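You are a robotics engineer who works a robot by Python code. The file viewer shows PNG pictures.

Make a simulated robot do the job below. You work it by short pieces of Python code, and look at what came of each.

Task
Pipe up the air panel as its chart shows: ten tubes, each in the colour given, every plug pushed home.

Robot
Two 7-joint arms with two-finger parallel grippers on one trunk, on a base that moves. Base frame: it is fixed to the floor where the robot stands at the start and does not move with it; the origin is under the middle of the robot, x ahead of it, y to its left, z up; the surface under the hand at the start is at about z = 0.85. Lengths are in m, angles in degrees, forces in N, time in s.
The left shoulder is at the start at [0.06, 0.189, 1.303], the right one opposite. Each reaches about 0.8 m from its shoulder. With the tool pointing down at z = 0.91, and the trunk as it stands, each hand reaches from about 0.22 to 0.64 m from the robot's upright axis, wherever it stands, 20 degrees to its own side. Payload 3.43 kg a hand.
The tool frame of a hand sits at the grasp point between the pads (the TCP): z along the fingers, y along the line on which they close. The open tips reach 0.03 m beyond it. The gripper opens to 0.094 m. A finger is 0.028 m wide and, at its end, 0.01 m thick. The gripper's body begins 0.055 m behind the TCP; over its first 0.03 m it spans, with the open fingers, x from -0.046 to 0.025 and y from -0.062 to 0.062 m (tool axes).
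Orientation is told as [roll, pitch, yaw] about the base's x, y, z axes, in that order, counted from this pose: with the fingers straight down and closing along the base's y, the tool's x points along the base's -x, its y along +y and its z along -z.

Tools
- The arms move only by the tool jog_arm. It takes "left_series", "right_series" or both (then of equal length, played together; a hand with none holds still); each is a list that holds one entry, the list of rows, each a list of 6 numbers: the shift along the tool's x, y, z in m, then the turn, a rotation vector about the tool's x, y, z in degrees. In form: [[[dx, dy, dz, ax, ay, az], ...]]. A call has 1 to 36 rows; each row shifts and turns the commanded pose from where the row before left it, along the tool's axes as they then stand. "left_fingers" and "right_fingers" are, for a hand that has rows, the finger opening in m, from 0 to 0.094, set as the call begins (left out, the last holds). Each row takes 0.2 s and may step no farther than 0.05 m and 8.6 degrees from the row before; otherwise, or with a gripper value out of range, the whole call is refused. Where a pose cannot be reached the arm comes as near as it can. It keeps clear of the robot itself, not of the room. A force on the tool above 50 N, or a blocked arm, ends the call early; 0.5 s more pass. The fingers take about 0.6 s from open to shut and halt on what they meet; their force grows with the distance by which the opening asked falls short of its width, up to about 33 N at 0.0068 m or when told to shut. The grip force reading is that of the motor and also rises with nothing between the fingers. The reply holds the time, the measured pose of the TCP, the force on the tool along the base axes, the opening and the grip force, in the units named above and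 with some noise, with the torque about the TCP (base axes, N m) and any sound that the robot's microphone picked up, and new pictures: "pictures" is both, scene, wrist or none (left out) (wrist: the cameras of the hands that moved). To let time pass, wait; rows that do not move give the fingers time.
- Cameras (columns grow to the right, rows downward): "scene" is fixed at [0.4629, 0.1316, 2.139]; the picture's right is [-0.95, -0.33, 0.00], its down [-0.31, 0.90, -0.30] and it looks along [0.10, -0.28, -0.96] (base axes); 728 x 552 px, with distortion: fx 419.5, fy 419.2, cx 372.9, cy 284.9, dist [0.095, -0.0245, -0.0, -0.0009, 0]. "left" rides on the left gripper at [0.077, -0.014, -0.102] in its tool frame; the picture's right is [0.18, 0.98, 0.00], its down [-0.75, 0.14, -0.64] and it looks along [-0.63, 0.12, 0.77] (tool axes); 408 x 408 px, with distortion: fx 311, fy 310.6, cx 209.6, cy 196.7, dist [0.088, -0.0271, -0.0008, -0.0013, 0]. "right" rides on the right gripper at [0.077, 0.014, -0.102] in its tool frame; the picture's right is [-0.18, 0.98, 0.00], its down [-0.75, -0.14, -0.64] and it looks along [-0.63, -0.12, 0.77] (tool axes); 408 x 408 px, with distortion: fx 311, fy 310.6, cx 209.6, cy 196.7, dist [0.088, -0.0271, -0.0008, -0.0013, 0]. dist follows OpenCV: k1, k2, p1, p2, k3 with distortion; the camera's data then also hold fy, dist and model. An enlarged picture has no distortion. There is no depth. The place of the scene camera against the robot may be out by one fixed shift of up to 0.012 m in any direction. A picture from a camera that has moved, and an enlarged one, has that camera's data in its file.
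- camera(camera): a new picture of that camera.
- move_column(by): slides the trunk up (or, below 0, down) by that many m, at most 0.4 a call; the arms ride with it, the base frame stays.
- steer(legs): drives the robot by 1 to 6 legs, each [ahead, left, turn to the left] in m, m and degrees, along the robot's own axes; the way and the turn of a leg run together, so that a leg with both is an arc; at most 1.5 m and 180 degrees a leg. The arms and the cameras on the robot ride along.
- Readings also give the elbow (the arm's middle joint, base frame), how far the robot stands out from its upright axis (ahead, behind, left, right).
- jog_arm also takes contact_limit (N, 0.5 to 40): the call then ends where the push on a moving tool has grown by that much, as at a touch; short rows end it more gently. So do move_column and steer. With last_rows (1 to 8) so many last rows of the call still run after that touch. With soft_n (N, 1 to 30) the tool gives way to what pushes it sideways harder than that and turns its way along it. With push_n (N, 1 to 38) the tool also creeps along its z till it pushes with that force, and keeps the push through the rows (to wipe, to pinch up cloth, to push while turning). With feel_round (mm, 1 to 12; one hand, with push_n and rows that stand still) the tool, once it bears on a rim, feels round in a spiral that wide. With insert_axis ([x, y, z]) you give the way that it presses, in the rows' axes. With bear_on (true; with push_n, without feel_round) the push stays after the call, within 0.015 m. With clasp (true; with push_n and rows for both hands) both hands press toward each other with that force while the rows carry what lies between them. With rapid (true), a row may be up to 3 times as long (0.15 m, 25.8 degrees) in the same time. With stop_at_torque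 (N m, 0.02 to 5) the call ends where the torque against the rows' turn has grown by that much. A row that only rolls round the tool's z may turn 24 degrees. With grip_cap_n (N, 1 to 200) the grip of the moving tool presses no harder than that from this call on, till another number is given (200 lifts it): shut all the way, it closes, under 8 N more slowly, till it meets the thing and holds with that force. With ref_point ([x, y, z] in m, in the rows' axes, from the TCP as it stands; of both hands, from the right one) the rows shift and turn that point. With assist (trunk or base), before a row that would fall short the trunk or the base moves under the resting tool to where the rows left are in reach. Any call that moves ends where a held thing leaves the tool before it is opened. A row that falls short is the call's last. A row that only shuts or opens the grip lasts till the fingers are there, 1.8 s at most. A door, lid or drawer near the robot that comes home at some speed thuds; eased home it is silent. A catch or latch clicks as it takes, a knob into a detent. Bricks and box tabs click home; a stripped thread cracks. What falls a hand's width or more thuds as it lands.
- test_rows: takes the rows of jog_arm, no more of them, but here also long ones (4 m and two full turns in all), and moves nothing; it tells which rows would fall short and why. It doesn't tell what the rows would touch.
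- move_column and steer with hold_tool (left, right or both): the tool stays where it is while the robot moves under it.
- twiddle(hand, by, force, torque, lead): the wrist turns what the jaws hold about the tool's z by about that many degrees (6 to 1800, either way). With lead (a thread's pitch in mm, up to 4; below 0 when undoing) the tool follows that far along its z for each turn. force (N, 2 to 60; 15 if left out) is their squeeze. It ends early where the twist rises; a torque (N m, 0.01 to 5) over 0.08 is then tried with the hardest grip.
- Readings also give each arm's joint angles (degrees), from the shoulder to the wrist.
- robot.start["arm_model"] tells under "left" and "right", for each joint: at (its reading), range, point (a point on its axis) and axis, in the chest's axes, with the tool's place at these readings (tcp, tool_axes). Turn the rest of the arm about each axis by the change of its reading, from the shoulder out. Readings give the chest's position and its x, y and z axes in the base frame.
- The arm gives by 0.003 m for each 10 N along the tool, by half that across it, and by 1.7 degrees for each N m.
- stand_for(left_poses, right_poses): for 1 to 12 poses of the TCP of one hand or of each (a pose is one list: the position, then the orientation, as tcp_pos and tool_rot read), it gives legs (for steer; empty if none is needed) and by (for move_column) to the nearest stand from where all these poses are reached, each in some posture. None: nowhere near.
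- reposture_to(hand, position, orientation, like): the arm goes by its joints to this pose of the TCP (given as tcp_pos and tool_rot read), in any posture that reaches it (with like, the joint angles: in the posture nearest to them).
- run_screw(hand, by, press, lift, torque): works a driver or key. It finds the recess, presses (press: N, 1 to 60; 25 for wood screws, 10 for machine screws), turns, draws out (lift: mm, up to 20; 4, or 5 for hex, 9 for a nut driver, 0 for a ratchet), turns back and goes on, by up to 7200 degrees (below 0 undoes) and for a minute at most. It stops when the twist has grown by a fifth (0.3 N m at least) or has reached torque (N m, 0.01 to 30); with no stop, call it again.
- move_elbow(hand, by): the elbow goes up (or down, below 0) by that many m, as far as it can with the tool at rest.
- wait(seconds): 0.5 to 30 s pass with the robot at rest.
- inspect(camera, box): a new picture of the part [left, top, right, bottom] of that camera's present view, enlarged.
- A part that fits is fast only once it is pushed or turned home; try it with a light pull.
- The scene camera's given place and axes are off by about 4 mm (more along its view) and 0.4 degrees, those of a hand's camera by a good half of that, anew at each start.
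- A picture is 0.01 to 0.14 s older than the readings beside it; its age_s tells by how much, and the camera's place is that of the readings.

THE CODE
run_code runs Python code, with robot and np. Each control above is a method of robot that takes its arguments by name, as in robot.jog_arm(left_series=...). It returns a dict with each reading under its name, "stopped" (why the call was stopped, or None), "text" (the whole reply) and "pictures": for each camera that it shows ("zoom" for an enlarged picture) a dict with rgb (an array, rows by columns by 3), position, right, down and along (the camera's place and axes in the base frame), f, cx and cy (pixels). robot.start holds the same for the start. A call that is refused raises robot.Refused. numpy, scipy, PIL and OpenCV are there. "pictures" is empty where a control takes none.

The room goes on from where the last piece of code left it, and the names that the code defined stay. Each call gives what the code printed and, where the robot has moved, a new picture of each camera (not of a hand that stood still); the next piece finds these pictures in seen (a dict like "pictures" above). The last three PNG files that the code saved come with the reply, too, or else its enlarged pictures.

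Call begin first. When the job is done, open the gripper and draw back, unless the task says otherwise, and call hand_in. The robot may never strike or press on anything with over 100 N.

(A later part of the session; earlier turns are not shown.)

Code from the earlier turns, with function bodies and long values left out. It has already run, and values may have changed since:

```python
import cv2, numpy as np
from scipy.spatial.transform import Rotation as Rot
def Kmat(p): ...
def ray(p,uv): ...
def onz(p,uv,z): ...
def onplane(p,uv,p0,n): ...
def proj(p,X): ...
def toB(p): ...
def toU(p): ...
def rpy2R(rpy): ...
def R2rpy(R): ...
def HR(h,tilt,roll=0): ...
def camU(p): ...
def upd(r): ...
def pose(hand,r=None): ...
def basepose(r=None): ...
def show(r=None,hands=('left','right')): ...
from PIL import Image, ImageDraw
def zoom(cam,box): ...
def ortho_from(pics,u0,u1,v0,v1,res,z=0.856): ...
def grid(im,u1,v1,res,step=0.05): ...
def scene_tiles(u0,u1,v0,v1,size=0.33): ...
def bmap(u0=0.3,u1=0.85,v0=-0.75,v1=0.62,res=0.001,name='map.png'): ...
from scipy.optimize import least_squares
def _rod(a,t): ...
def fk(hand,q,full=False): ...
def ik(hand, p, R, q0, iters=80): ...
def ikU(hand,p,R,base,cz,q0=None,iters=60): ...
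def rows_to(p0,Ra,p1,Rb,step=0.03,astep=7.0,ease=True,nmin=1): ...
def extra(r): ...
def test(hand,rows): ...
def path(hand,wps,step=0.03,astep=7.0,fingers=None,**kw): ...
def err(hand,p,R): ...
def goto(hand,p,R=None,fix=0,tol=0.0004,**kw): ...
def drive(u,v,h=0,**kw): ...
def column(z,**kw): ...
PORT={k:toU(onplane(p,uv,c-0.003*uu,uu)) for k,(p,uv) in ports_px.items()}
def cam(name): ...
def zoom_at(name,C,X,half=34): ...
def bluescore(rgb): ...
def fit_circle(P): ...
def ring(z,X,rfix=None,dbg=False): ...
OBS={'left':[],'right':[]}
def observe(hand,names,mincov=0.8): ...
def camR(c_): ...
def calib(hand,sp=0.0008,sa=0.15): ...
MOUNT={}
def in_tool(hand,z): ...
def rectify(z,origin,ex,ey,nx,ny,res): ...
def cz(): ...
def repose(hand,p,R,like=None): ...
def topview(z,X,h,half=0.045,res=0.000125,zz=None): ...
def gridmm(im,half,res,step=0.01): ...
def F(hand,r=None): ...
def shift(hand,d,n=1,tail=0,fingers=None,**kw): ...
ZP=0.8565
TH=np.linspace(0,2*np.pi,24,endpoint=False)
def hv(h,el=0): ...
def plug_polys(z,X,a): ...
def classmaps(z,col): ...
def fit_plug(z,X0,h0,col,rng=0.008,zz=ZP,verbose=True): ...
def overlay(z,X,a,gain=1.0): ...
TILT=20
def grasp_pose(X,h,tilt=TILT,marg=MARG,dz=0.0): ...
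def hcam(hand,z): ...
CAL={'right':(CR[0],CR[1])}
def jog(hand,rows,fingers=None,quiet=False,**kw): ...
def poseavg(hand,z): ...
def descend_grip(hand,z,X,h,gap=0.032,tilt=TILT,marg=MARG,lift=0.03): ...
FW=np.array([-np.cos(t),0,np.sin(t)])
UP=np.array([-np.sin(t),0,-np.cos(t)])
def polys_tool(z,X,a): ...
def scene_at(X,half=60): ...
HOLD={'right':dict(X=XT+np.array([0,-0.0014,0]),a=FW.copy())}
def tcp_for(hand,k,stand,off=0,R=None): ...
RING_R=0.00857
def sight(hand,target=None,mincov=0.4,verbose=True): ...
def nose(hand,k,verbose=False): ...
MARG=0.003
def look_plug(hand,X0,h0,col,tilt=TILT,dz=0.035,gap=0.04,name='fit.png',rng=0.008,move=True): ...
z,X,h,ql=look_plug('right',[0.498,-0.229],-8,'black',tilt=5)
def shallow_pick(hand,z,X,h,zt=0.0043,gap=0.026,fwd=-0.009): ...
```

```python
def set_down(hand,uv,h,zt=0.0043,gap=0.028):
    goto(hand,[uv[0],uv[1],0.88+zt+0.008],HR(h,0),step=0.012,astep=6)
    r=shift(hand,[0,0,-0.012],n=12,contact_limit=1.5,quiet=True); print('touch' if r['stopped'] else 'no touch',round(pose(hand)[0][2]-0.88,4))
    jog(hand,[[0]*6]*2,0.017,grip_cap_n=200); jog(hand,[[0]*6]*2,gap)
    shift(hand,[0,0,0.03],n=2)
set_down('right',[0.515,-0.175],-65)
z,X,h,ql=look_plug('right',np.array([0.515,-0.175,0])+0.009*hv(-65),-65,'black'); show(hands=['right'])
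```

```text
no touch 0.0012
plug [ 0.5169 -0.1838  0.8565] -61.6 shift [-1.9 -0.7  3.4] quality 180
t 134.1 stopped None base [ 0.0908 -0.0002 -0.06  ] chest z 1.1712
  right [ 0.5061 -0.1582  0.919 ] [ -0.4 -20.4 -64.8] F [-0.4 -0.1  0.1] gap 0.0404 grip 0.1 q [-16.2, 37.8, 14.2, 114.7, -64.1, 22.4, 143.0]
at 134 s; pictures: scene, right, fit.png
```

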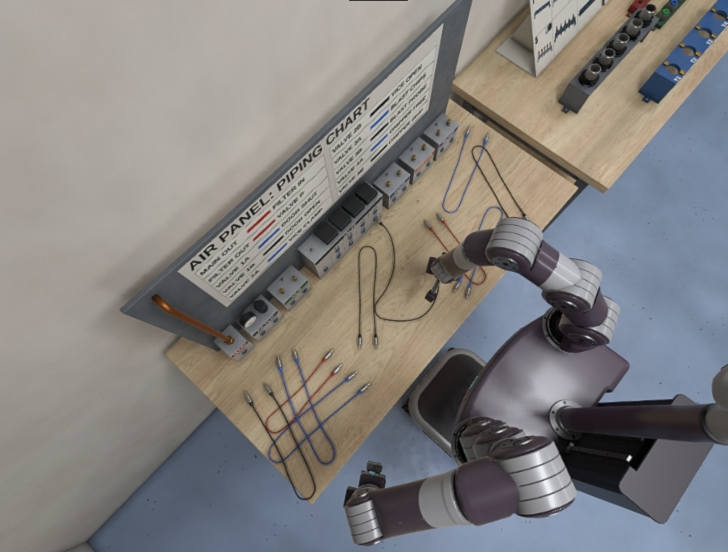

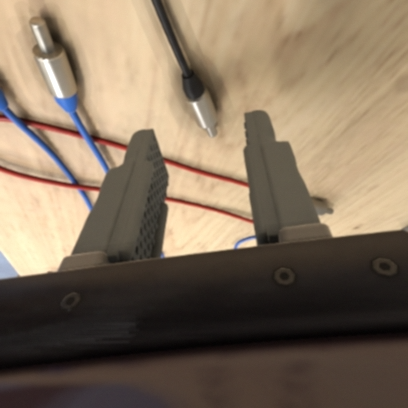

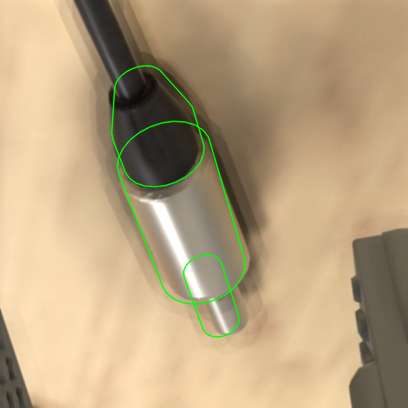

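```python
def held_pic(hand,name='held.png'):
    box=[165,105,250,190] if hand=='right' else [168,105,253,190]
    zz=in_tool(hand,zoom(hand,box)); im=np.clip(zz['rgb']*1.3,0,255).astype(np.uint8); H=HOLD[hand]
    for pl in polys_tool(zz,H['X'],H['a']): cv2.polylines(im,[np.round(pl*16).astype(np.int32)],True,(0,255,0),1,cv2.LINE_AA,4)
    Image.fromarray(im).save(name); return zz
YOFF={'right':-0.0014}
def set_hold(hand,marg=None,dup=0.0):
    marg=MARG if marg is None else marg
    HOLD[hand]=dict(X=(0.0234+marg)*FW+(-0.0265+dup)*UP+np.array([0,YOFF[hand],0]),a=FW.copy())
descend_grip('right',z,X,h,marg=MARG); set_hold('right'); held_pic('right')
p,R=tcp_for('right','GGRIP',0.015); print(ikU('right',p,R,basepose(),cz())[:2])
path('right',[([0.53,-0.2,0.96],HR(-45,TILT)),([0.66,-0.38,0.96],HR(0,TILT)),(p,R)],step=0.02,astep=6); show(hands=['right'])
print(nose('right','GGRIP',True))
```

```text
touch z err -0.6 mm
gap 0.0115 grip 32.9 F [0.3 0.3 2. ]
lifted gap 0.0115 F [ 0.3  0.1 -0.6]
(array([ 20.7233,  64.5808,  10.7752,  52.2173,  12.4817,  34.304 , -29.9892]), np.float64(2.3935909818564306e-16))
t 145.2 stopped None base [ 0.0908 -0.0002 -0.06  ] chest z 1.1716
  right [ 0.724  -0.3811  0.9154] [ -0.2 -19.9  -0.5] F [ 0.   0.4 -0.8] gap 0.0115 grip 33.0 q [20.9, 76.5, -16.7, 70.9, 13.1, 31.2, -30.5]
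rings  DSHUT(1.1,-0.7 r8.63 c1.0) BCHIPS(-2.0,-1.2 r8.77 c1.0) | corr [ 2.1 -0.5 -0.5] cost 4.5
(array([-14.3774,  -1.5192,  -3.076 ]), array([ -0.2178, -19.8828,  -0.241 ]))
at 145 s; pictures: scene, right, held.png
```

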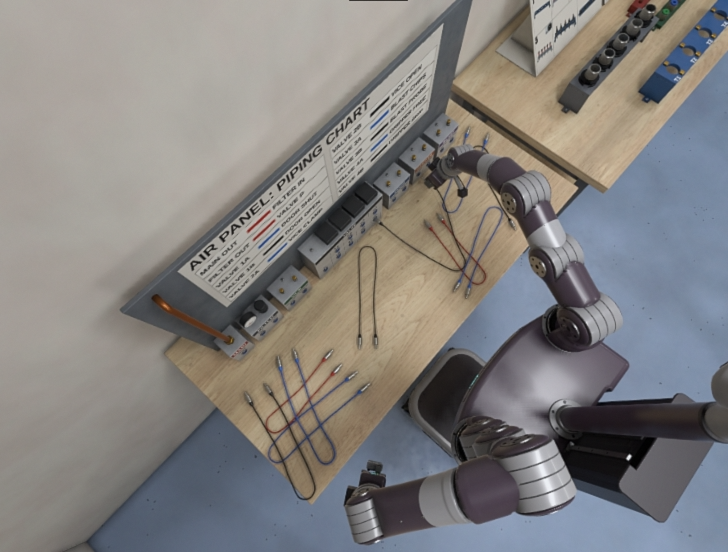

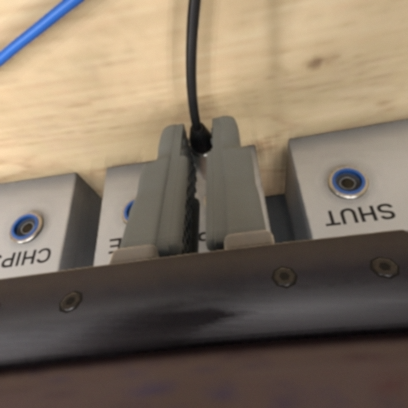

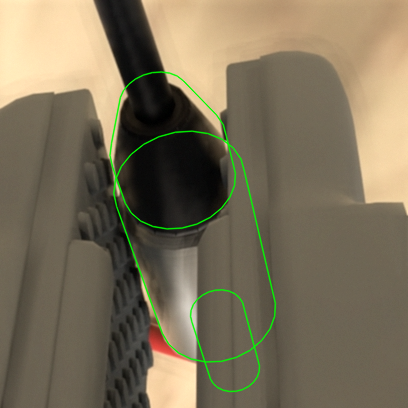

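```python
BIAS={'right':np.array([0,0.0002,-0.0002])}
def align(hand,k,stand=0.004,tries=3,verbose=True):
    for i in range(tries):
        (p0,Ra),n=sight(hand,k,verbose=verbose and i==0); p,R=tcp_for(hand,k,stand,BIAS[hand]); e=p-p0
        if i>0 and np.linalg.norm(e[1:])<0.0006 and abs(e[0])<0.0015: break
        jog(hand,rows_to(p0,Ra,p,R,step=0.005)+[[0]*6]*2)
    print('aligned, last error',(e*1e3).round(1),'rings',n)
def push_home(hand,k,fmax=17.5):
    r=shift(hand,[0.016,0,0],n=16,contact_limit=4,quiet=True); d,o=nose(hand,k); snapped='snap' in r['text']
    print('first touch at',d.round(1),'F',F(hand).round(1))
    if d[0]<3.4: print('looks to be on the face'); return False
    log=[]
    for i in range(24):
        f=F(hand)
        r=shift(hand,[0.002 if (f[0]>-8 and not snapped) else 0.001,0,0],n=1,tail=3); f=F(hand); log.append(round(-f[0],1))
        if 'snap' in r['text']: snapped=True; log.append('SNAP')
        if (snapped and f[0]<-12) or f[0]<-fmax or abs(f[1])>8 or abs(f[2])>8: break
    d,o=nose(hand,k); print('push',[str(x) for x in log],'F',f.round(1),'nose',d.round(1),o.round(1))
    return snapped
def pull_release(hand,k,gap=0.026):
    f=F(hand); d0,_=nose(hand,k); log=[]
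    back=max(0.001,min(0.006,-f[0]*0.0004))
    r=shift(hand,[-back,0,0],n=2,tail=3); f=F(hand); log.append(round(f[0],1))
    for i in range(8):
        if f[0]>4.5: break
        r=shift(hand,[-0.001,0,0],n=1,tail=3); f=F(hand); log.append(round(f[0],1))
    d,_=nose(hand,k); ok=f[0]>4.5 and d[0]>12.3
    print('pull',[str(x) for x in log],'depth %.1f -> %.1f'%(d0[0],d[0]),'HOLDS' if ok else 'NOT SURE')
    if not ok: return False
    shift(hand,[0.002,0,0],n=1,tail=1); jog(hand,[[0]*6]*3,gap)
    shift(hand,[-0.018,0,0.045],n=4,tail=2)
    C=cam(hand); z=zoom_at(hand,C,PORT[k]-[0.012,0,0],half=50); Image.fromarray(z['rgb']).resize((300,300),Image.LANCZOS).save('home.png')
    return True
align('right','GGRIP')
if push_home('right','GGRIP'): pull_release('right','GGRIP')
```

```text
rings  DSHUT(1.1,-0.7 r8.63 c1.0) BCHIPS(-2.1,-1.2 r8.77 c1.0) | corr [ 2.1 -0.5 -0.5] cost 4.5
aligned, last error [ 0.7 -0.2  0.7] rings 3
first touch at [ 6.2 -0.3 -0.5] F [ 0.5  0.6 -1.9]
NOTE: heard: snap
push ['5.0', '4.5', '7.0', '11.0', '11.3', '11.8', '10.1', '8.8', 'SNAP', '10.7', '11.9', '13.7'] F [-13.7  -1.2   0.3] nose [14.9 -0.2 -0.9] [ -0.  -18.8  -0.4]
pull ['-2.0', '1.1', '2.3', '4.4', '8.0'] depth 14.9 -> 15.0 HOLDS
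at 170 s; pictures: scene, right, home.png
```

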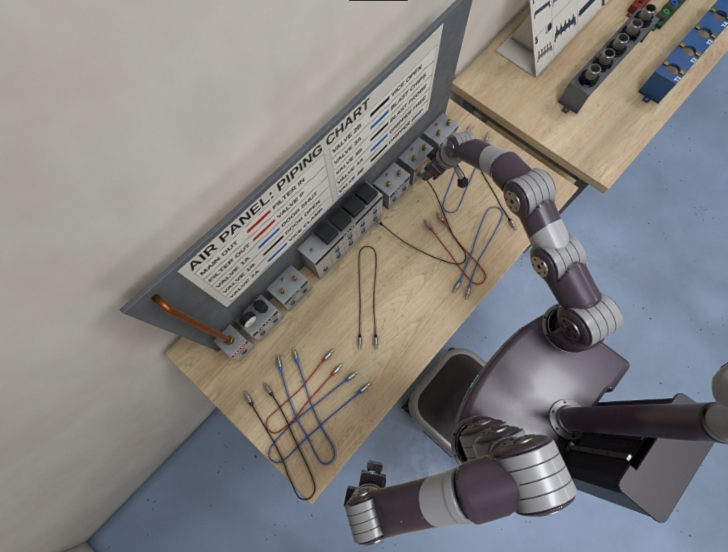

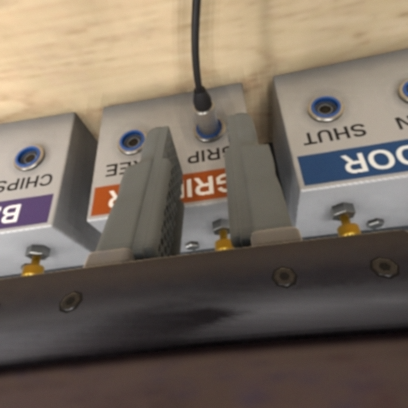

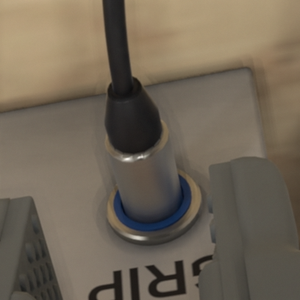

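```python
SURV=[]
def survey(hand):
    C=cam(hand); out={}
    for k in PORT:
        if (PORT[k]-C['position'])@C['along']<0.05 or abs(PORT[k][1]-C['position'][1])>0.17: continue
        uv=proj(C,PORT[k])
        if not(15<uv[0]<393 and 15<uv[1]<250): continue
        z=hcam(hand,zoom_at(hand,C,PORT[k])); o=ring(z,PORT[k])
        if o is not None and o[2]>0.7 and np.linalg.norm(o[0]-PORT[k])<0.008: out[k]=o
    if out: SURV.append((hand,z['position'],out))
    print({k:((o[0]-PORT[k])[1:]*1e3).round(1).tolist()+[round(float(o[1])*1e3,2)] for k,o in out.items()})
for v in (-0.47,-0.42,-0.36,-0.28,-0.21):
    goto('right',[0.66,v,0.99],HR(0,22),fingers=0.094); survey('right')
goto('right',[0.42,-0.42,1.08],HR(-30,5))
pics=[zoom('scene',b) for b in ([160,150,370,330],[290,10,490,210])]
ims=[rectify(z,[0.8505,0.42,1.40],[0,-1,0],[0,0,-1],1000,400,0.001) for z in pics]
im=ims[0].copy(); im[:,480:]=ims[1][:,480:]; Image.fromarray(im).save('chart.png')
m=bmap()
```

```text
{'GFREE': [0.4, -0.5, 8.6], 'BCHIPS': [-0.9, -0.9, 8.61], 'BPROBE': [-1.5, -1.1, 8.68]}
{'GGRIP': [0.1, -0.8, 8.48], 'GFREE': [-0.2, -1.3, 8.57], 'BCHIPS': [-1.3, -1.6, 8.59]}
{'DSHUT': [1.3, -0.5, 8.56], 'GGRIP': [0.3, -0.6, 8.49], 'GFREE': [-0.2, -1.1, 8.57]}
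{'DOPEN': [1.5, -0.2, 8.53], 'DSHUT': [1.2, -0.5, 8.54]}
{'4A': [0.8, 0.1, 8.54], '4B': [0.8, 0.2, 8.43], 'DOPEN': [0.5, -0.3, 8.52]}
goto off [0.0027 0.0025 0.0028] 0.38349180925353676
at 179 s; pictures: scene, right, chart.png, map.png
```

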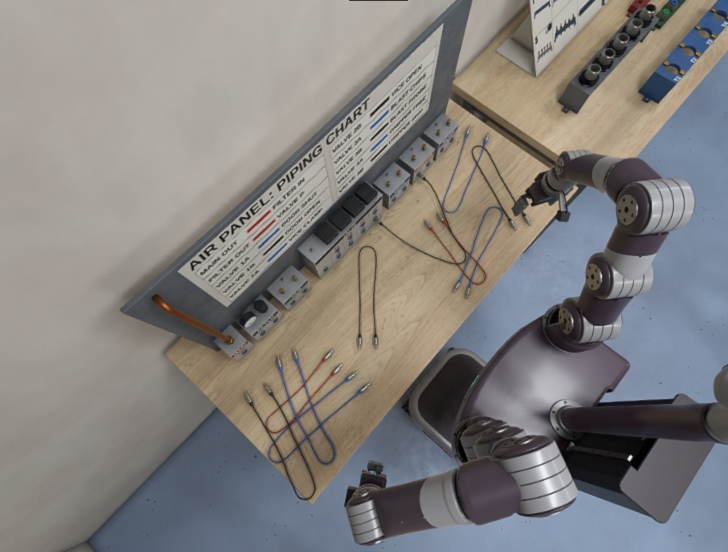

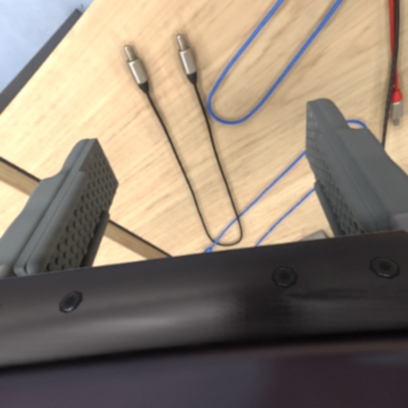

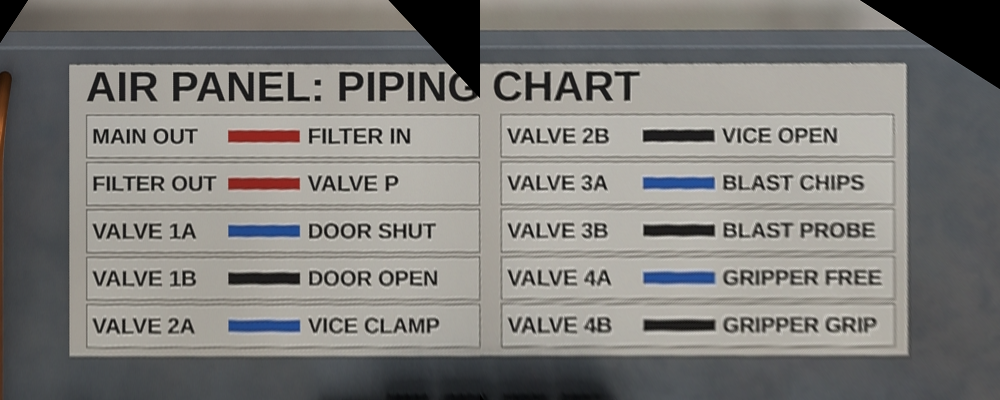

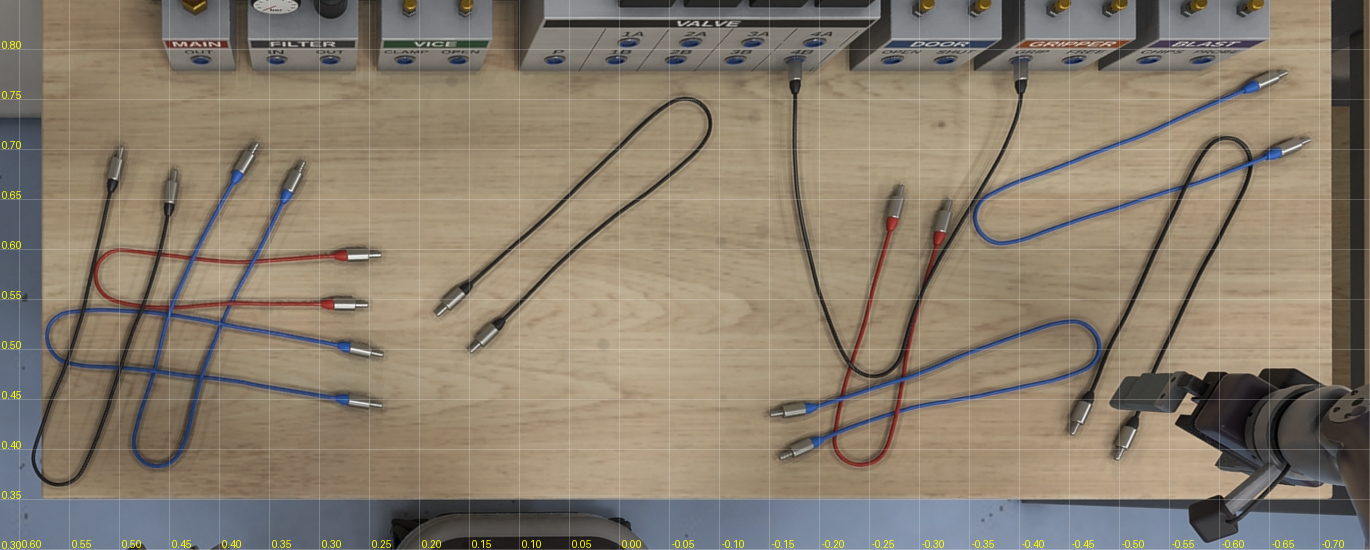

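```python
VN=dict(P=0.0703,VOPEN=0.1653,VCLAMP=0.2173,FOUT=0.2903,FIN=0.3423,MAIN=0.4153,DOPEN=-0.2567,DSHUT=-0.3087,GGRIP=-0.3817,GFREE=-0.4337,BCHIPS=-0.5067,BPROBE=-0.5587)
for i in range(4):
    for s_ in 'AB': VN['%d%s'%(i+1,s_)]=0.0123-0.058*i
AROW=('1A','2A','3A','4A')
def calib2(hand,sp=0.0006,sa=0.1):
    ob=OBS[hand]; keys=[]; idx=[]
    for o in ob:
        t=tuple(o['p'].round(5))
        if t not in keys: keys.append(t)
        idx.append(keys.index(t))
    t0=np.array([0.077,0.014 if hand=='right' else -0.014,-0.102])
    Rn=Rot.from_matrix(np.array([o['R'].T@camR(o['cam']) for o in ob])).mean().as_matrix()
    def res(x):
        dt,dr,(u0,sl,v0,z0,rad)=x[:3],x[3:6],x[6:11]; pn=x[11:].reshape(-1,6); out=[]
        for o,i in zip(ob,idx):
            Rc=Rot.from_matrix(np.array([camR(o['cam']),o['R']@Rn])).mean().as_matrix(); v_=VN[o['k']]+v0; X=np.array([u0+sl*v_,v_,z0+(0.05 if o['k'] in AROW else 0)])
            pos=(o['cam']['position']+o['p']+o['R']@t0)/2+Rc@dt+pn[i,:3]; Rc2=Rot.from_rotvec(pn[i,3:]).as_matrix()@Rc@Rot.from_rotvec(dr).as_matrix()
            d=Rc2.T@(X-pos); out+=list((d[:2]/d[2]-o['n'])/0.0007); out.append((rad/np.linalg.norm(d)/o['rad']-1)/0.01)
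        out+=list(pn[:,:3].ravel()/sp)+list(pn[:,3:].ravel()/np.radians(sa))+list(dt/0.003)+list(dr/np.radians(0.4))+[sl/0.004,(z0-0.89)/0.0005]
        return np.array(out)
    s=least_squares(res,np.r_[np.zeros(6),0.78,0,0,0.89,0.0085,np.zeros(6*len(keys))],x_scale=1e-3); x=s.x
    sd=np.sqrt(np.diag(np.linalg.inv(s.jac.T@s.jac)))
    print('dt',x[:3],sd[:3],'dr',np.degrees(x[3:6]),np.degrees(sd[3:6]),'\nu0,slope,v0,z0,r',x[6:11].round(5).tolist(),sd[6:11],'cost',s.cost,len(ob))
    return x[:3],x[3:6],(t0+Rn@x[:3],Rn@Rot.from_rotvec(x[3:6]).as_matrix()),x[6:11]
c2=calib2('right'); print(c2[2][0],MOUNT['right'][0])
# where the old in-hand plug position lands in the new mount's frame
t,Rm=MOUNT['right']; print(c2[2][0]+c2[2][1]@Rm.T@(HOLD['right']['X']-t),HOLD['right']['X'])
```

```text
dt [ 0.0017 -0.001   0.0014] [0.0011 0.0008 0.0009] dr [-0.0024  0.3437 -0.1105] [0.1364 0.1695 0.0699] 
u0,slope,v0,z0,r [0.78121, 0.00269, 0.00056, 0.89001, 0.00854] [0.0011 0.0029 0.0009 0.0005 0.    ] cost 11.598982554375509 35
[ 0.0765  0.0156 -0.1003] [ 0.0781  0.0149 -0.1017]
[-0.0174 -0.0007  0.0353] [-0.0157 -0.0014  0.0339]
at 179 s; pictures: none, as the robot has not moved
```

```python
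droll=np.radians([0,0,-0.12])
MOUNT['right']=(MOUNT['right'][0],MOUNT['right'][1]@Rot.from_rotvec(droll).as_matrix()); CAL['right']=(CAL['right'][0],CAL['right'][1]+droll)
for k in PORT: PORT[k]=np.array([0.7795+0.001*VN[k],VN[k]-0.0002,0.9403 if k in AROW else 0.8903])
SOFF=np.array([0.002,0.0,0])
def scene_plug(uv,h0,col,rng=0.008):
    X0=np.array([uv[0],uv[1],ZP]); z=scene_at(X0-0.012*hv(h0)); u,v=proj(z,X0-0.012*hv(h0)); u,v=int(u),int(v)
    a=max(0,u-90); b=max(0,v-90); z=dict(z); z['rgb']=z['rgb'][b:b+180,a:a+180]; z['cx']-=a; z['cy']-=b
    X,h,q=fit_plug(z,X0,h0,col,rng=rng); return X+SOFF,h,overlay(z,X,hv(h))
X0,h0,im=scene_plug([0.652,-0.278],-10,'red')
drive(0.09,0.08)
goto('right',[0.58,-0.27,0.98],HR(h0,TILT))
z,X,h,ql=look_plug('right',X0,h0,'red'); show()
```

```text
plug [ 0.652  -0.2793  0.8565] -16.8 shift [-0.  -1.3 -6.8] quality 173
plug [ 0.6534 -0.2768  0.8565] -15.8 shift [-0.5  2.5  1. ] quality 210
t 183.6 stopped None base [0.0921 0.0808 0.34  ] chest z 1.1713
  left [0.2845 0.503  1.1577] [-0.   0.2 30.7] F [0.3 0.2 0.6] gap 0.0943 grip 0.0 q [60.2, 5.2, -12.4, 132.2, 0.1, 55.1, -29.6]
  right [ 0.6305 -0.2697  0.9175] [  0.4 -19.9 -17. ] F [ 0.7  0.6 -0.1] gap 0.0402 grip 0.0 q [19.1, 53.5, -0.3, 98.2, 7.5, 8.8, -9.4]
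at 184 s; pictures: scene, right, left, fit.png
```

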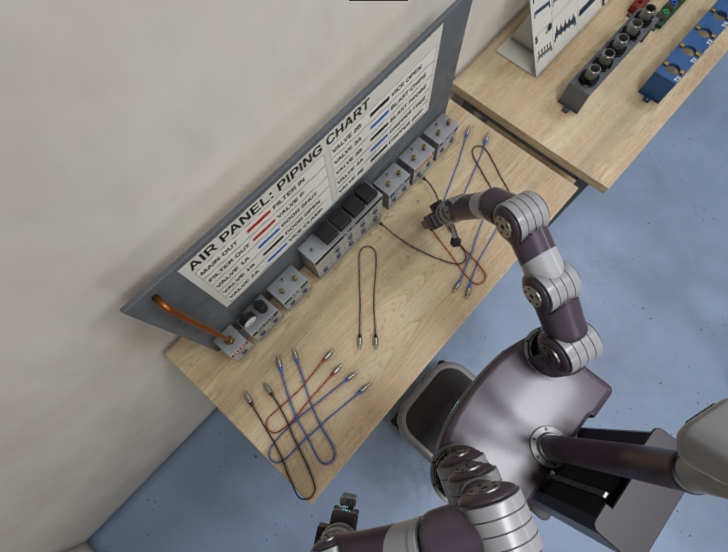

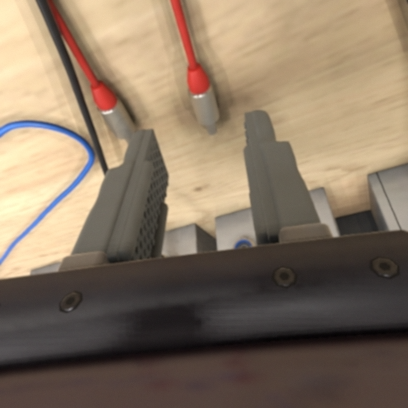

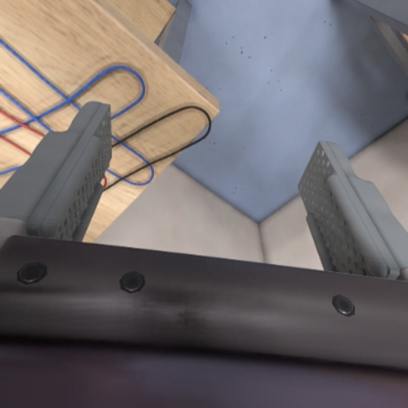

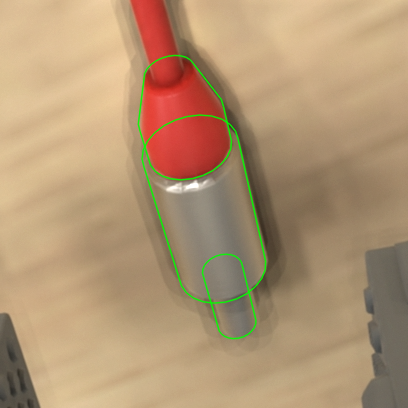

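```python
def path(hand,wps,step=0.03,astep=7.0,fingers=None,check=True,**kw):
    p0,Ra=pose(hand); rows=[]
    for p1,Rb in wps:
        p1=np.array(p1,float); Rb=Ra if Rb is None else Rb
        rows+=rows_to(p0,Ra,p1,Rb,step,astep); p0,Ra=p1,Rb
    while rows:
        if check:
            t=test(hand,rows[:36])['text']
            if 'every row is in reach' not in t: raise RuntimeError('reach: '+t)
        r=jog(hand,rows[:36],fingers,**kw); rows=rows[36:]
        if r['stopped'] or 'out of reach' in r['text']: raise RuntimeError('path stopped: '+extra(r))
    return r
def plug_in(hand,k):
    align(hand,k)
    if push_home(hand,k): return pull_release(hand,k)
    return False
descend_grip('right',z,X,h,marg=MARG); set_hold('right'); held_pic('right')
p,R=tcp_for('right','P',0.015)
path('right',[([0.67,-0.25,0.99],HR(-15,TILT)),([0.68,0.07,0.98],HR(0,TILT)),(p,R)],step=0.016,astep=6); show(hands=['right'])
m=bmap(0.33,0.85,-0.5,0.25)
```

```text
touch z err 0.1 mm
gap 0.0116 grip 33.2 F [-0.   0.5 -0.6]
lifted gap 0.0116 F [-0.1  0.5 -0.1]
t 198.4 stopped None base [0.0921 0.0808 0.34  ] chest z 1.17
  right [0.7258 0.0688 0.9165] [  0.  -20.2  -0.2] F [-0.1  0.2 -0.7] gap 0.0116 grip 33.1 q [-19.3, 69.6, -4.1, 65.3, -13.0, 30.8, 29.7]
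at 198 s; pictures: scene, right, held.png, map.png
```

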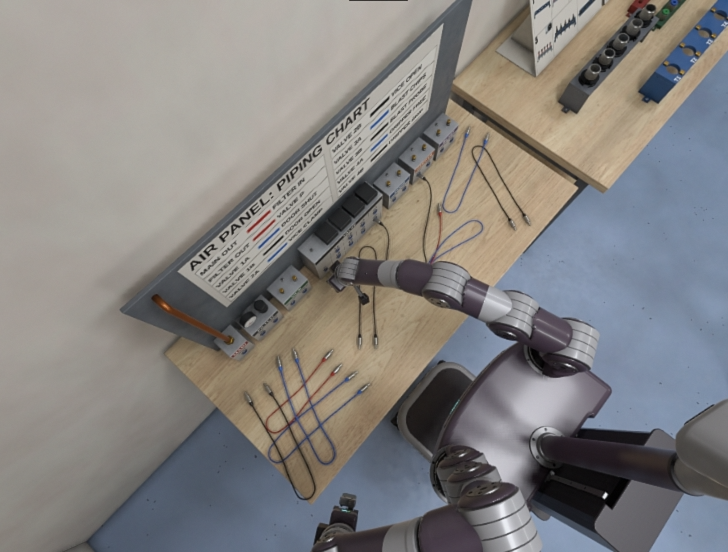

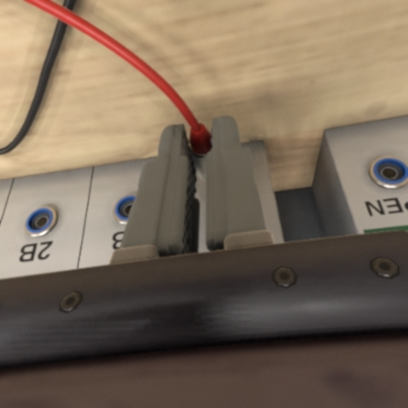

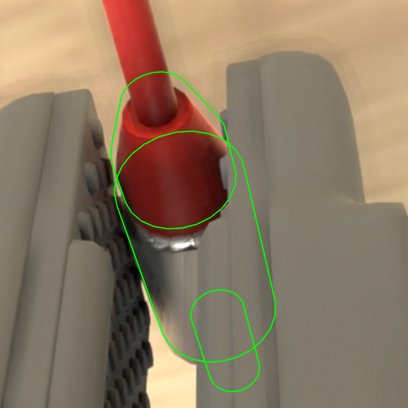

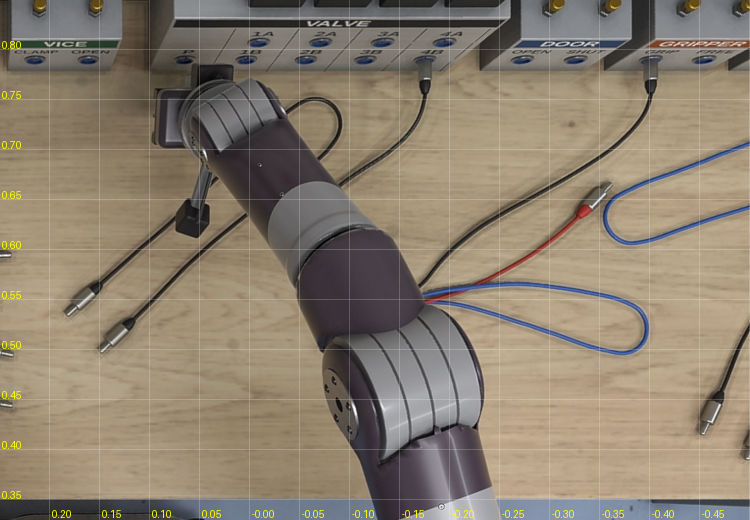

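```python
ok=plug_in('right','P')
def park_right():
    b=basepose(); p,R=pose('right')
    path('right',[([min(p[0],0.62),p[1],max(p[2],1.03)],None),([b[0]+0.25,b[1]-0.42,1.10],HR(-45,5))],step=0.04)
if ok:
    park_right(); m=bmap(0.33,0.85,-0.5,0.25,res=0.0008)
```

```text
rings  VOPEN(-0.4,0.6 r8.55 c1.0) 1B(-0.7,0.5 r8.52 c0.6) 2B(-0.5,0.5 r8.59 c1.0) | corr [ 0.1  0.4 -0.6] cost 0.4
aligned, last error [ 0.3  0.  -0.4] rings 2
first touch at [ 2.1 -0.2  0.2] F [-0.9  1.1  0.7]
looks to be on the face
at 203 s; pictures: scene, right, 630_zoom.png, 631_zoom.png, 632_zoom.png
```

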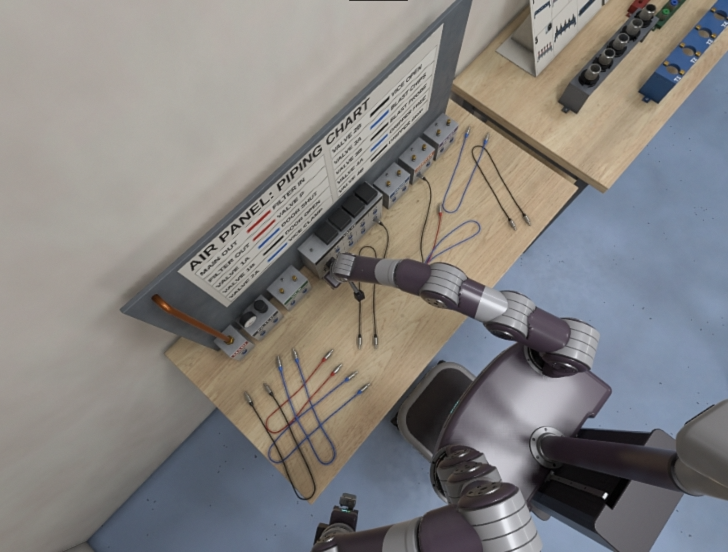

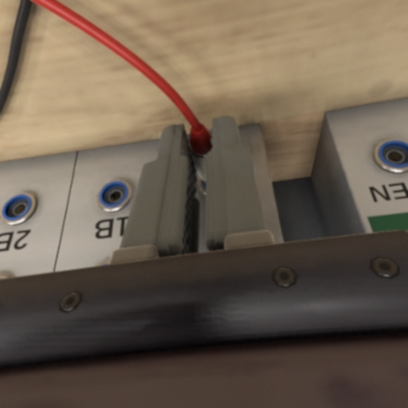

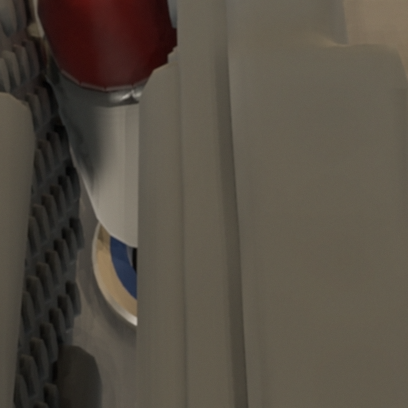

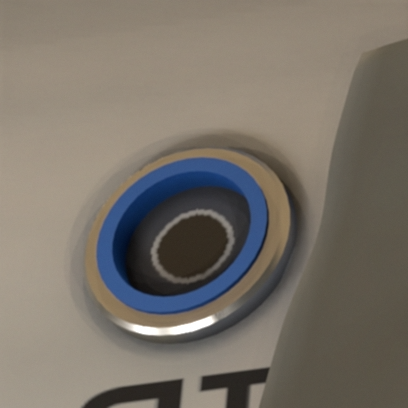

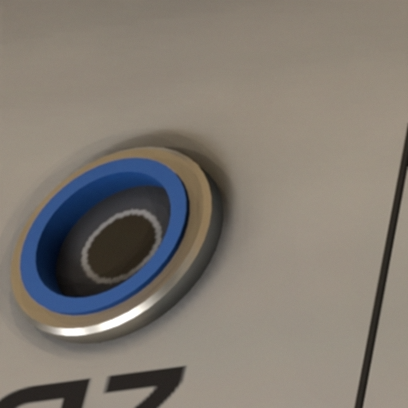

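```python
def diag(hand,k,name='a.png'):
    (p0,Ra),n=sight(hand,k)
    box=[170,115,250,215] if hand=='right' else [170,110,250,210]
    zz=in_tool(hand,zoom(hand,box)); im=np.clip(zz['rgb']*1.5,0,255).astype(np.uint8); H=HOLD[hand]; S=2
    im=cv2.resize(im,None,fx=S,fy=S,interpolation=cv2.INTER_CUBIC); im2=im.copy()
    dr=lambda pl,c_: cv2.polylines(im2,[np.round(((pl+.5)*S-.5)*16).astype(np.int32)],True,c_,1,cv2.LINE_AA,4)
    for pl in polys_tool(zz,H['X'],H['a']): dr(pl,(0,255,0))
    ring3=PORT[k]+RING_R*np.c_[0*TH,np.cos(TH),np.sin(TH)]
    dr(proj(zz,(ring3-p0)@Ra),(255,255,0))
    Image.fromarray(np.hstack([im[:,100:600],im2[:,100:600]])).save(name); print('mm/px',0.17/zz['f']/S*1e3)
diag('right','P')
```

```text
rings  1B(-0.2,0.9 r8.55 c1.0) 2B(0.1,0.9 r8.62 c1.0) | corr [-0.   0.1 -0.8] cost 0.9
mm/px 0.06668235663293323
at 203 s; pictures: a.png
```

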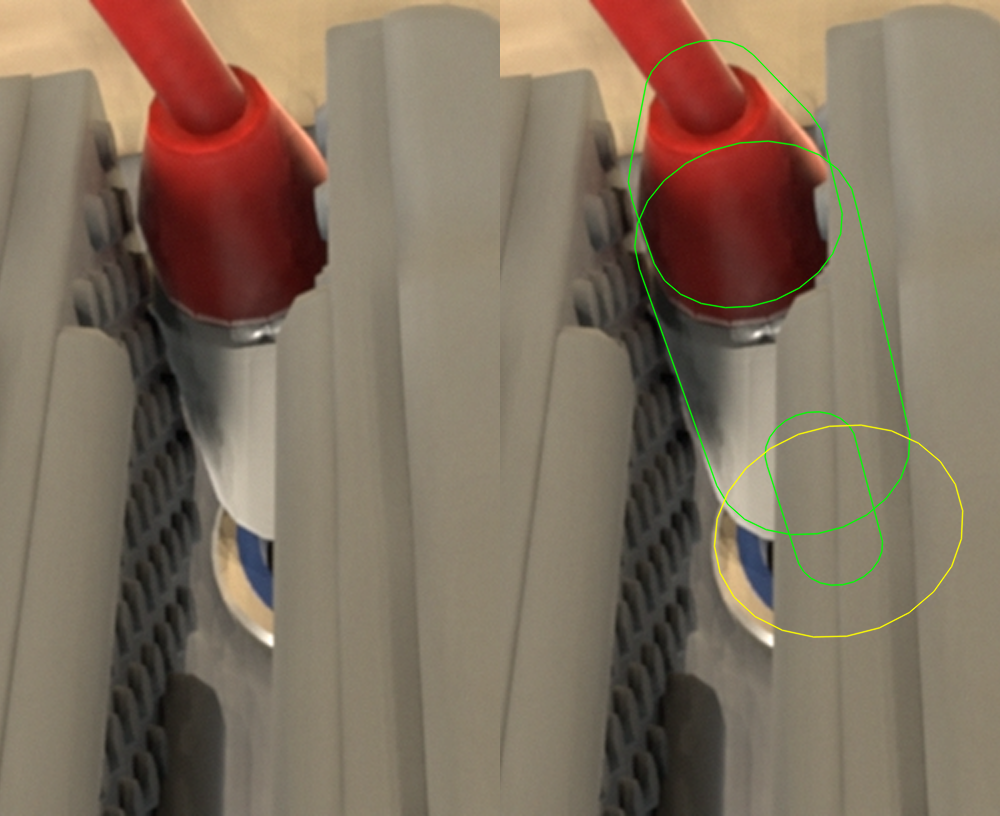

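```python
VN['P']=0.0723; PORT['P'][1]=VN['P']-0.0002
shift('right',[-0.006,0,0],n=2,tail=1)
HOLD['right']['X'][1]-=0.0003
ok=plug_in('right','P')
if ok:
    park_right(); m=bmap(0.33,0.85,-0.5,0.25,res=0.0008)
```

```text
rings  1B(-0.5,0.8 r8.57 c1.0) 2B(-0.4,0.8 r8.65 c1.0) | corr [ 0.3  0.2 -0.9] cost 1.1
aligned, last error [-0.3  0.4  0.2] rings 3
first touch at [ 3.9 -0.8 -0.6] F [ 0.3 -1.5 -2.2]
NOTE: heard: snap
push ['2.8', '5.0', '3.9', '6.4', '8.8', '11.6', '13.0', '8.5', '9.9', '9.5', 'SNAP', '11.2', '14.4'] F [-14.4  -3.2  -1.3] nose [15.  -0.7 -0.9] [ -0.4 -18.9  -0.2]
pull ['-2.1', '2.3', '5.8'] depth 15.0 -> 14.9 HOLDS
at 228 s; pictures: scene, right, home.png, map.png
```

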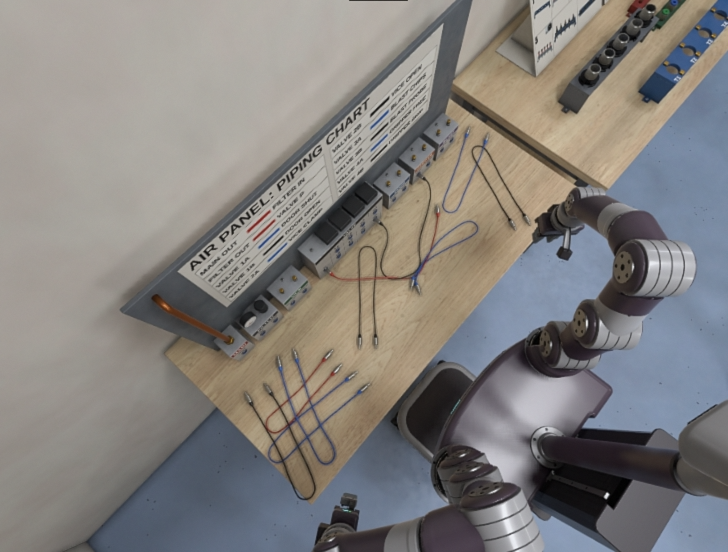

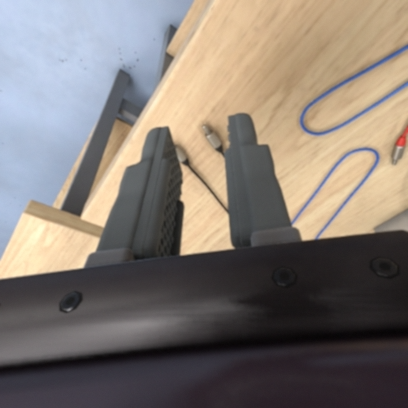

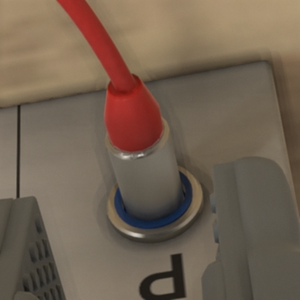

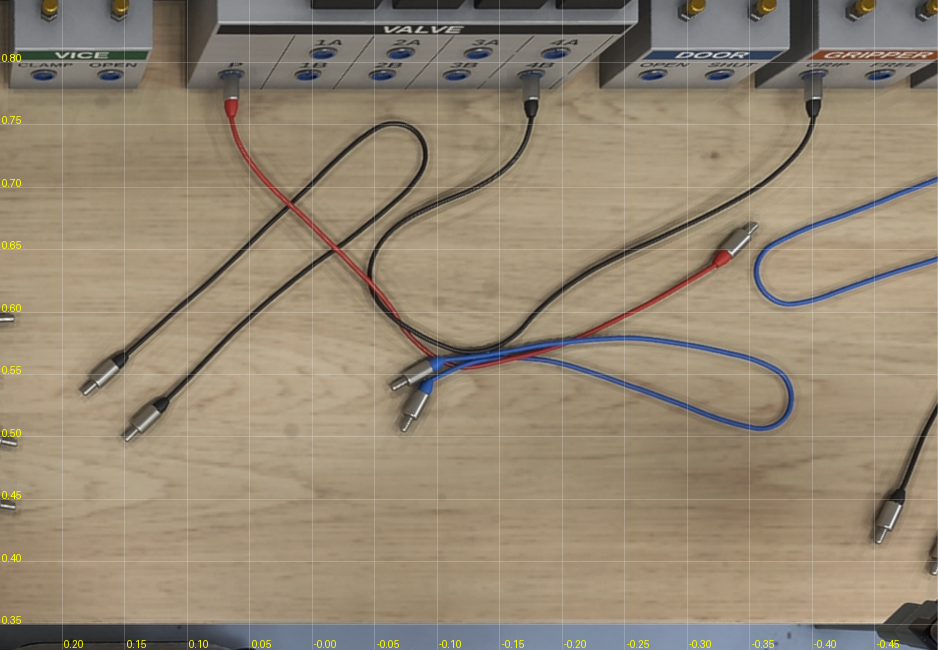

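```python
def hover_view(hand,uv,h,zt=0.05,gap=0.05,half=0.06,zz=0.853,name='top.png'):
    goto(hand,[uv[0],uv[1],0.88+zt],HR(h,0),fingers=gap)
    z=hcam(hand,zoom(hand,[90,0,320,230]))
    im=ortho_from([z],uv[0]-half,uv[0]+half,uv[1]-half,uv[1]+half,half/200,z=zz); grid(im,uv[0]+half,uv[1]+half,half/200,step=0.02).save(name); return z
goto('right',[0.56,-0.26,1.02],HR(-62,0))
z=hover_view('right',[0.646,-0.238],-62); show(hands=['right'])
```

```text
goto off [-0.0005 -0.0037  0.0039] 0.6209667994775327
t 232.2 stopped None base [0.0921 0.0808 0.34  ] chest z 1.1705
  right [ 0.6457 -0.2382  0.9306] [ -0.   -0.1 -61.7] F [0.8 0.3 0.3] gap 0.0495 grip 0.1 q [14.7, 59.1, 2.3, 72.3, 0.1, 46.3, 47.0]
at 232 s; pictures: scene, right, top.png
```

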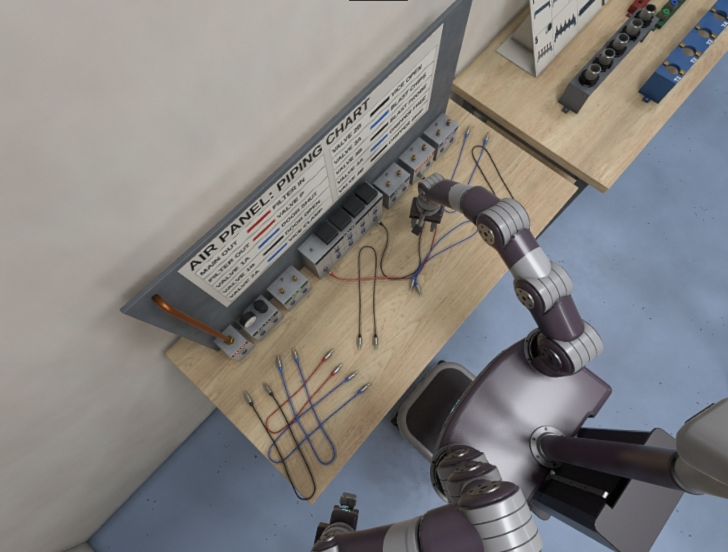

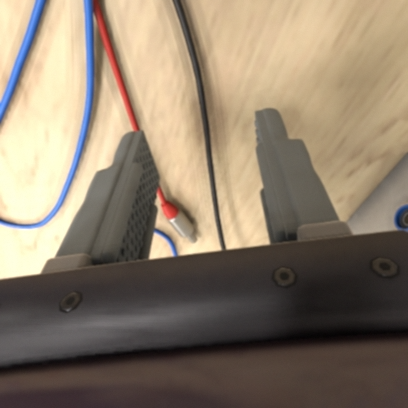

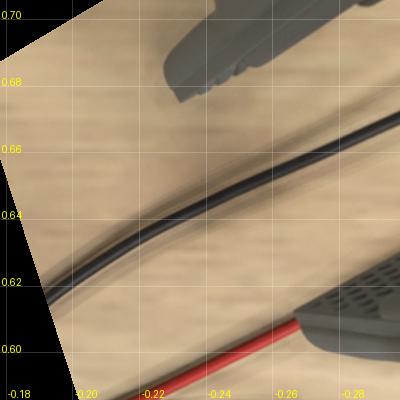

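```python
def tube_pick(hand,uv,h,gap=0.026,cap=10,lift=0.06):
    goto(hand,[uv[0],uv[1],0.886],HR(h,0),fingers=gap,step=0.012)
    r=shift(hand,[0,0,-0.009],n=9,contact_limit=2.5,quiet=True); print('touch' if r['stopped'] else 'no touch',round(pose(hand)[0][2]-0.88,4))
    r=jog(hand,[[0]*6]*6,0.0,grip_cap_n=cap); print('gap',r[hand+'_finger_gap'],r[hand+'_grip_force'])
    r=shift(hand,[0,0,lift],n=5,tail=1); print('gap',r[hand+'_finger_gap'],F(hand).round(1))
tube_pick('right',[0.644,-0.238],-62,lift=0.07)
Image.fromarray(cam('right')['rgb']).save('a.png')
path('right',[([0.60,-0.32,0.95],HR(-30,0)),([0.585,-0.41,0.935],HR(0,0))],step=0.015); show(hands=['right'])
```

```text
touch 0.0003
gap 0.0033 11.7
gap 0.0033 [-0.6 -0.3 -0.7]
t 243.9 stopped None base [0.0921 0.0808 0.34  ] chest z 1.1716
  right [ 0.5857 -0.4095  0.9336] [ 0.2 -0.2  0.1] F [0.6 0.7 0.3] gap 0.0033 grip 11.6 q [34.8, 61.9, 2.0, 65.5, 0.4, 50.5, -35.1]
at 244 s; pictures: scene, right, a.png
```

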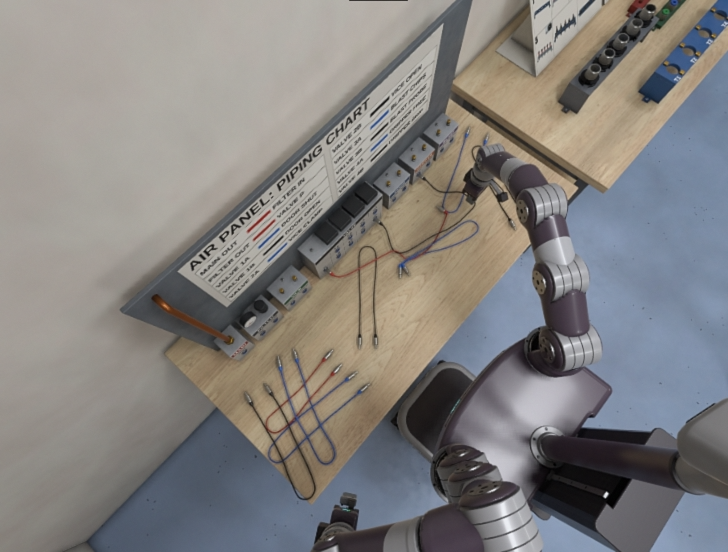

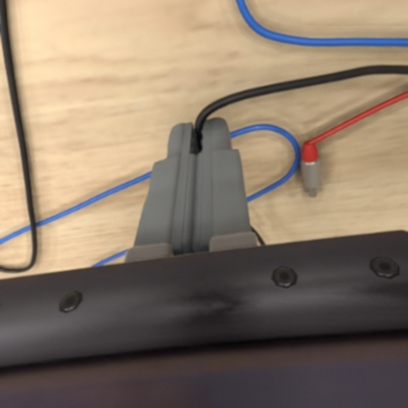

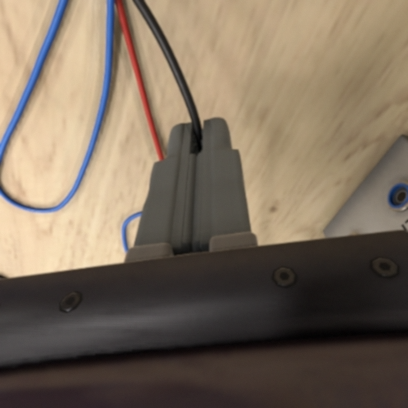

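```python
goto('right',[0.575,-0.41,0.892],HR(0,0),step=0.015)
jog('right',[[0]*6]*3,0.03,grip_cap_n=200); shift('right',[0,0,0.08],n=4)
park_right(); m=bmap(0.45,0.82,-0.5,0.15,res=0.0006)
```

```text
Traceback (most recent call last):
  File "code41", line 4, in <module>
    park_right(); m=bmap(0.45,0.82,-0.5,0.15,res=0.0006)
    ~~~~~~~~~~^^
  File "code36", line 5, in park_right
    path('right',[([min(p[0],0.62),p[1],max(p[2],1.03)],None),([b[0]+0.25,b[1]-0.42,1.10],HR(-45,5))],step=0.04)
    ~~~~^^^^^^^^^^^^^^^^^^^^^^^^^^^^^^^^^^^^^^^^^^^^^^^^^^^^^^^^^^^^^^^^^^^^^^^^^^^^^^^^^^^^^^^^^^^^^^^^^^^^^^^^
  File "code35", line 10, in path
    if 'every row is in reach' not in t: raise RuntimeError('reach: '+t)
                                         ^^^^^^^^^^^^^^^^^^^^^^^^^^^^^^^
RuntimeError: reach: right hand would fall short: row 2, 3 (row 2: joint 6 at its end (1 is at the shoulder); short by 0.014 m and 0.0 degrees; another posture of the arm reaches the last pose; with assist the robot looks for a place from which the rows are in reach)
at 248 s; pictures: scene, right
```

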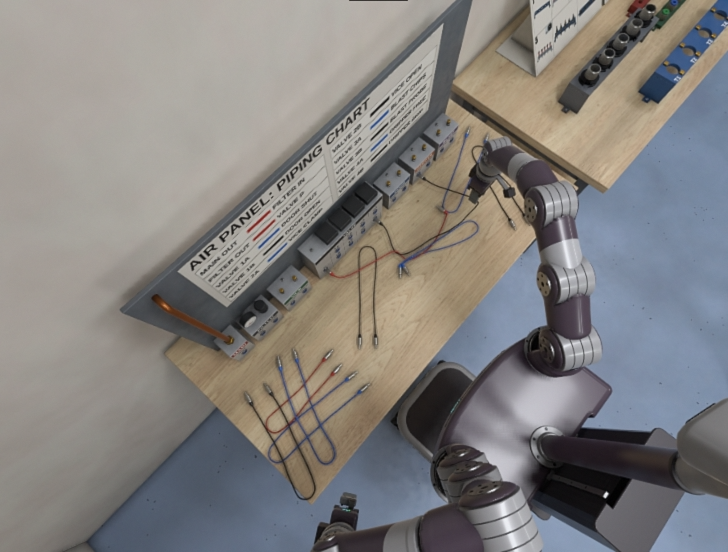

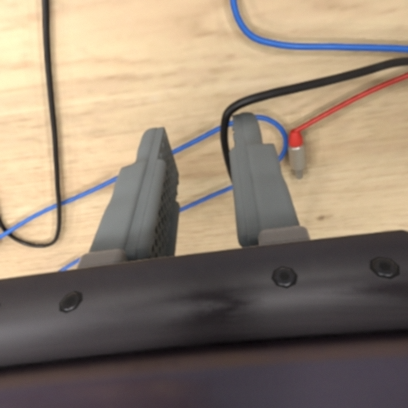

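```python
def park_right():
    b=basepose(); p,R=pose('right'); hd=R2rpy(R)[2]
    path('right',[([min(p[0],0.60),p[1],max(p[2],1.02)],HR(np.clip(hd,-60,30),18)),([b[0]+0.30,b[1]-0.46,1.08],HR(-45,15))],step=0.04)
park_right(); m=bmap(0.45,0.82,-0.5,0.15,res=0.0006)
```

```text
at 251 s; pictures: scene, right, map.png
```

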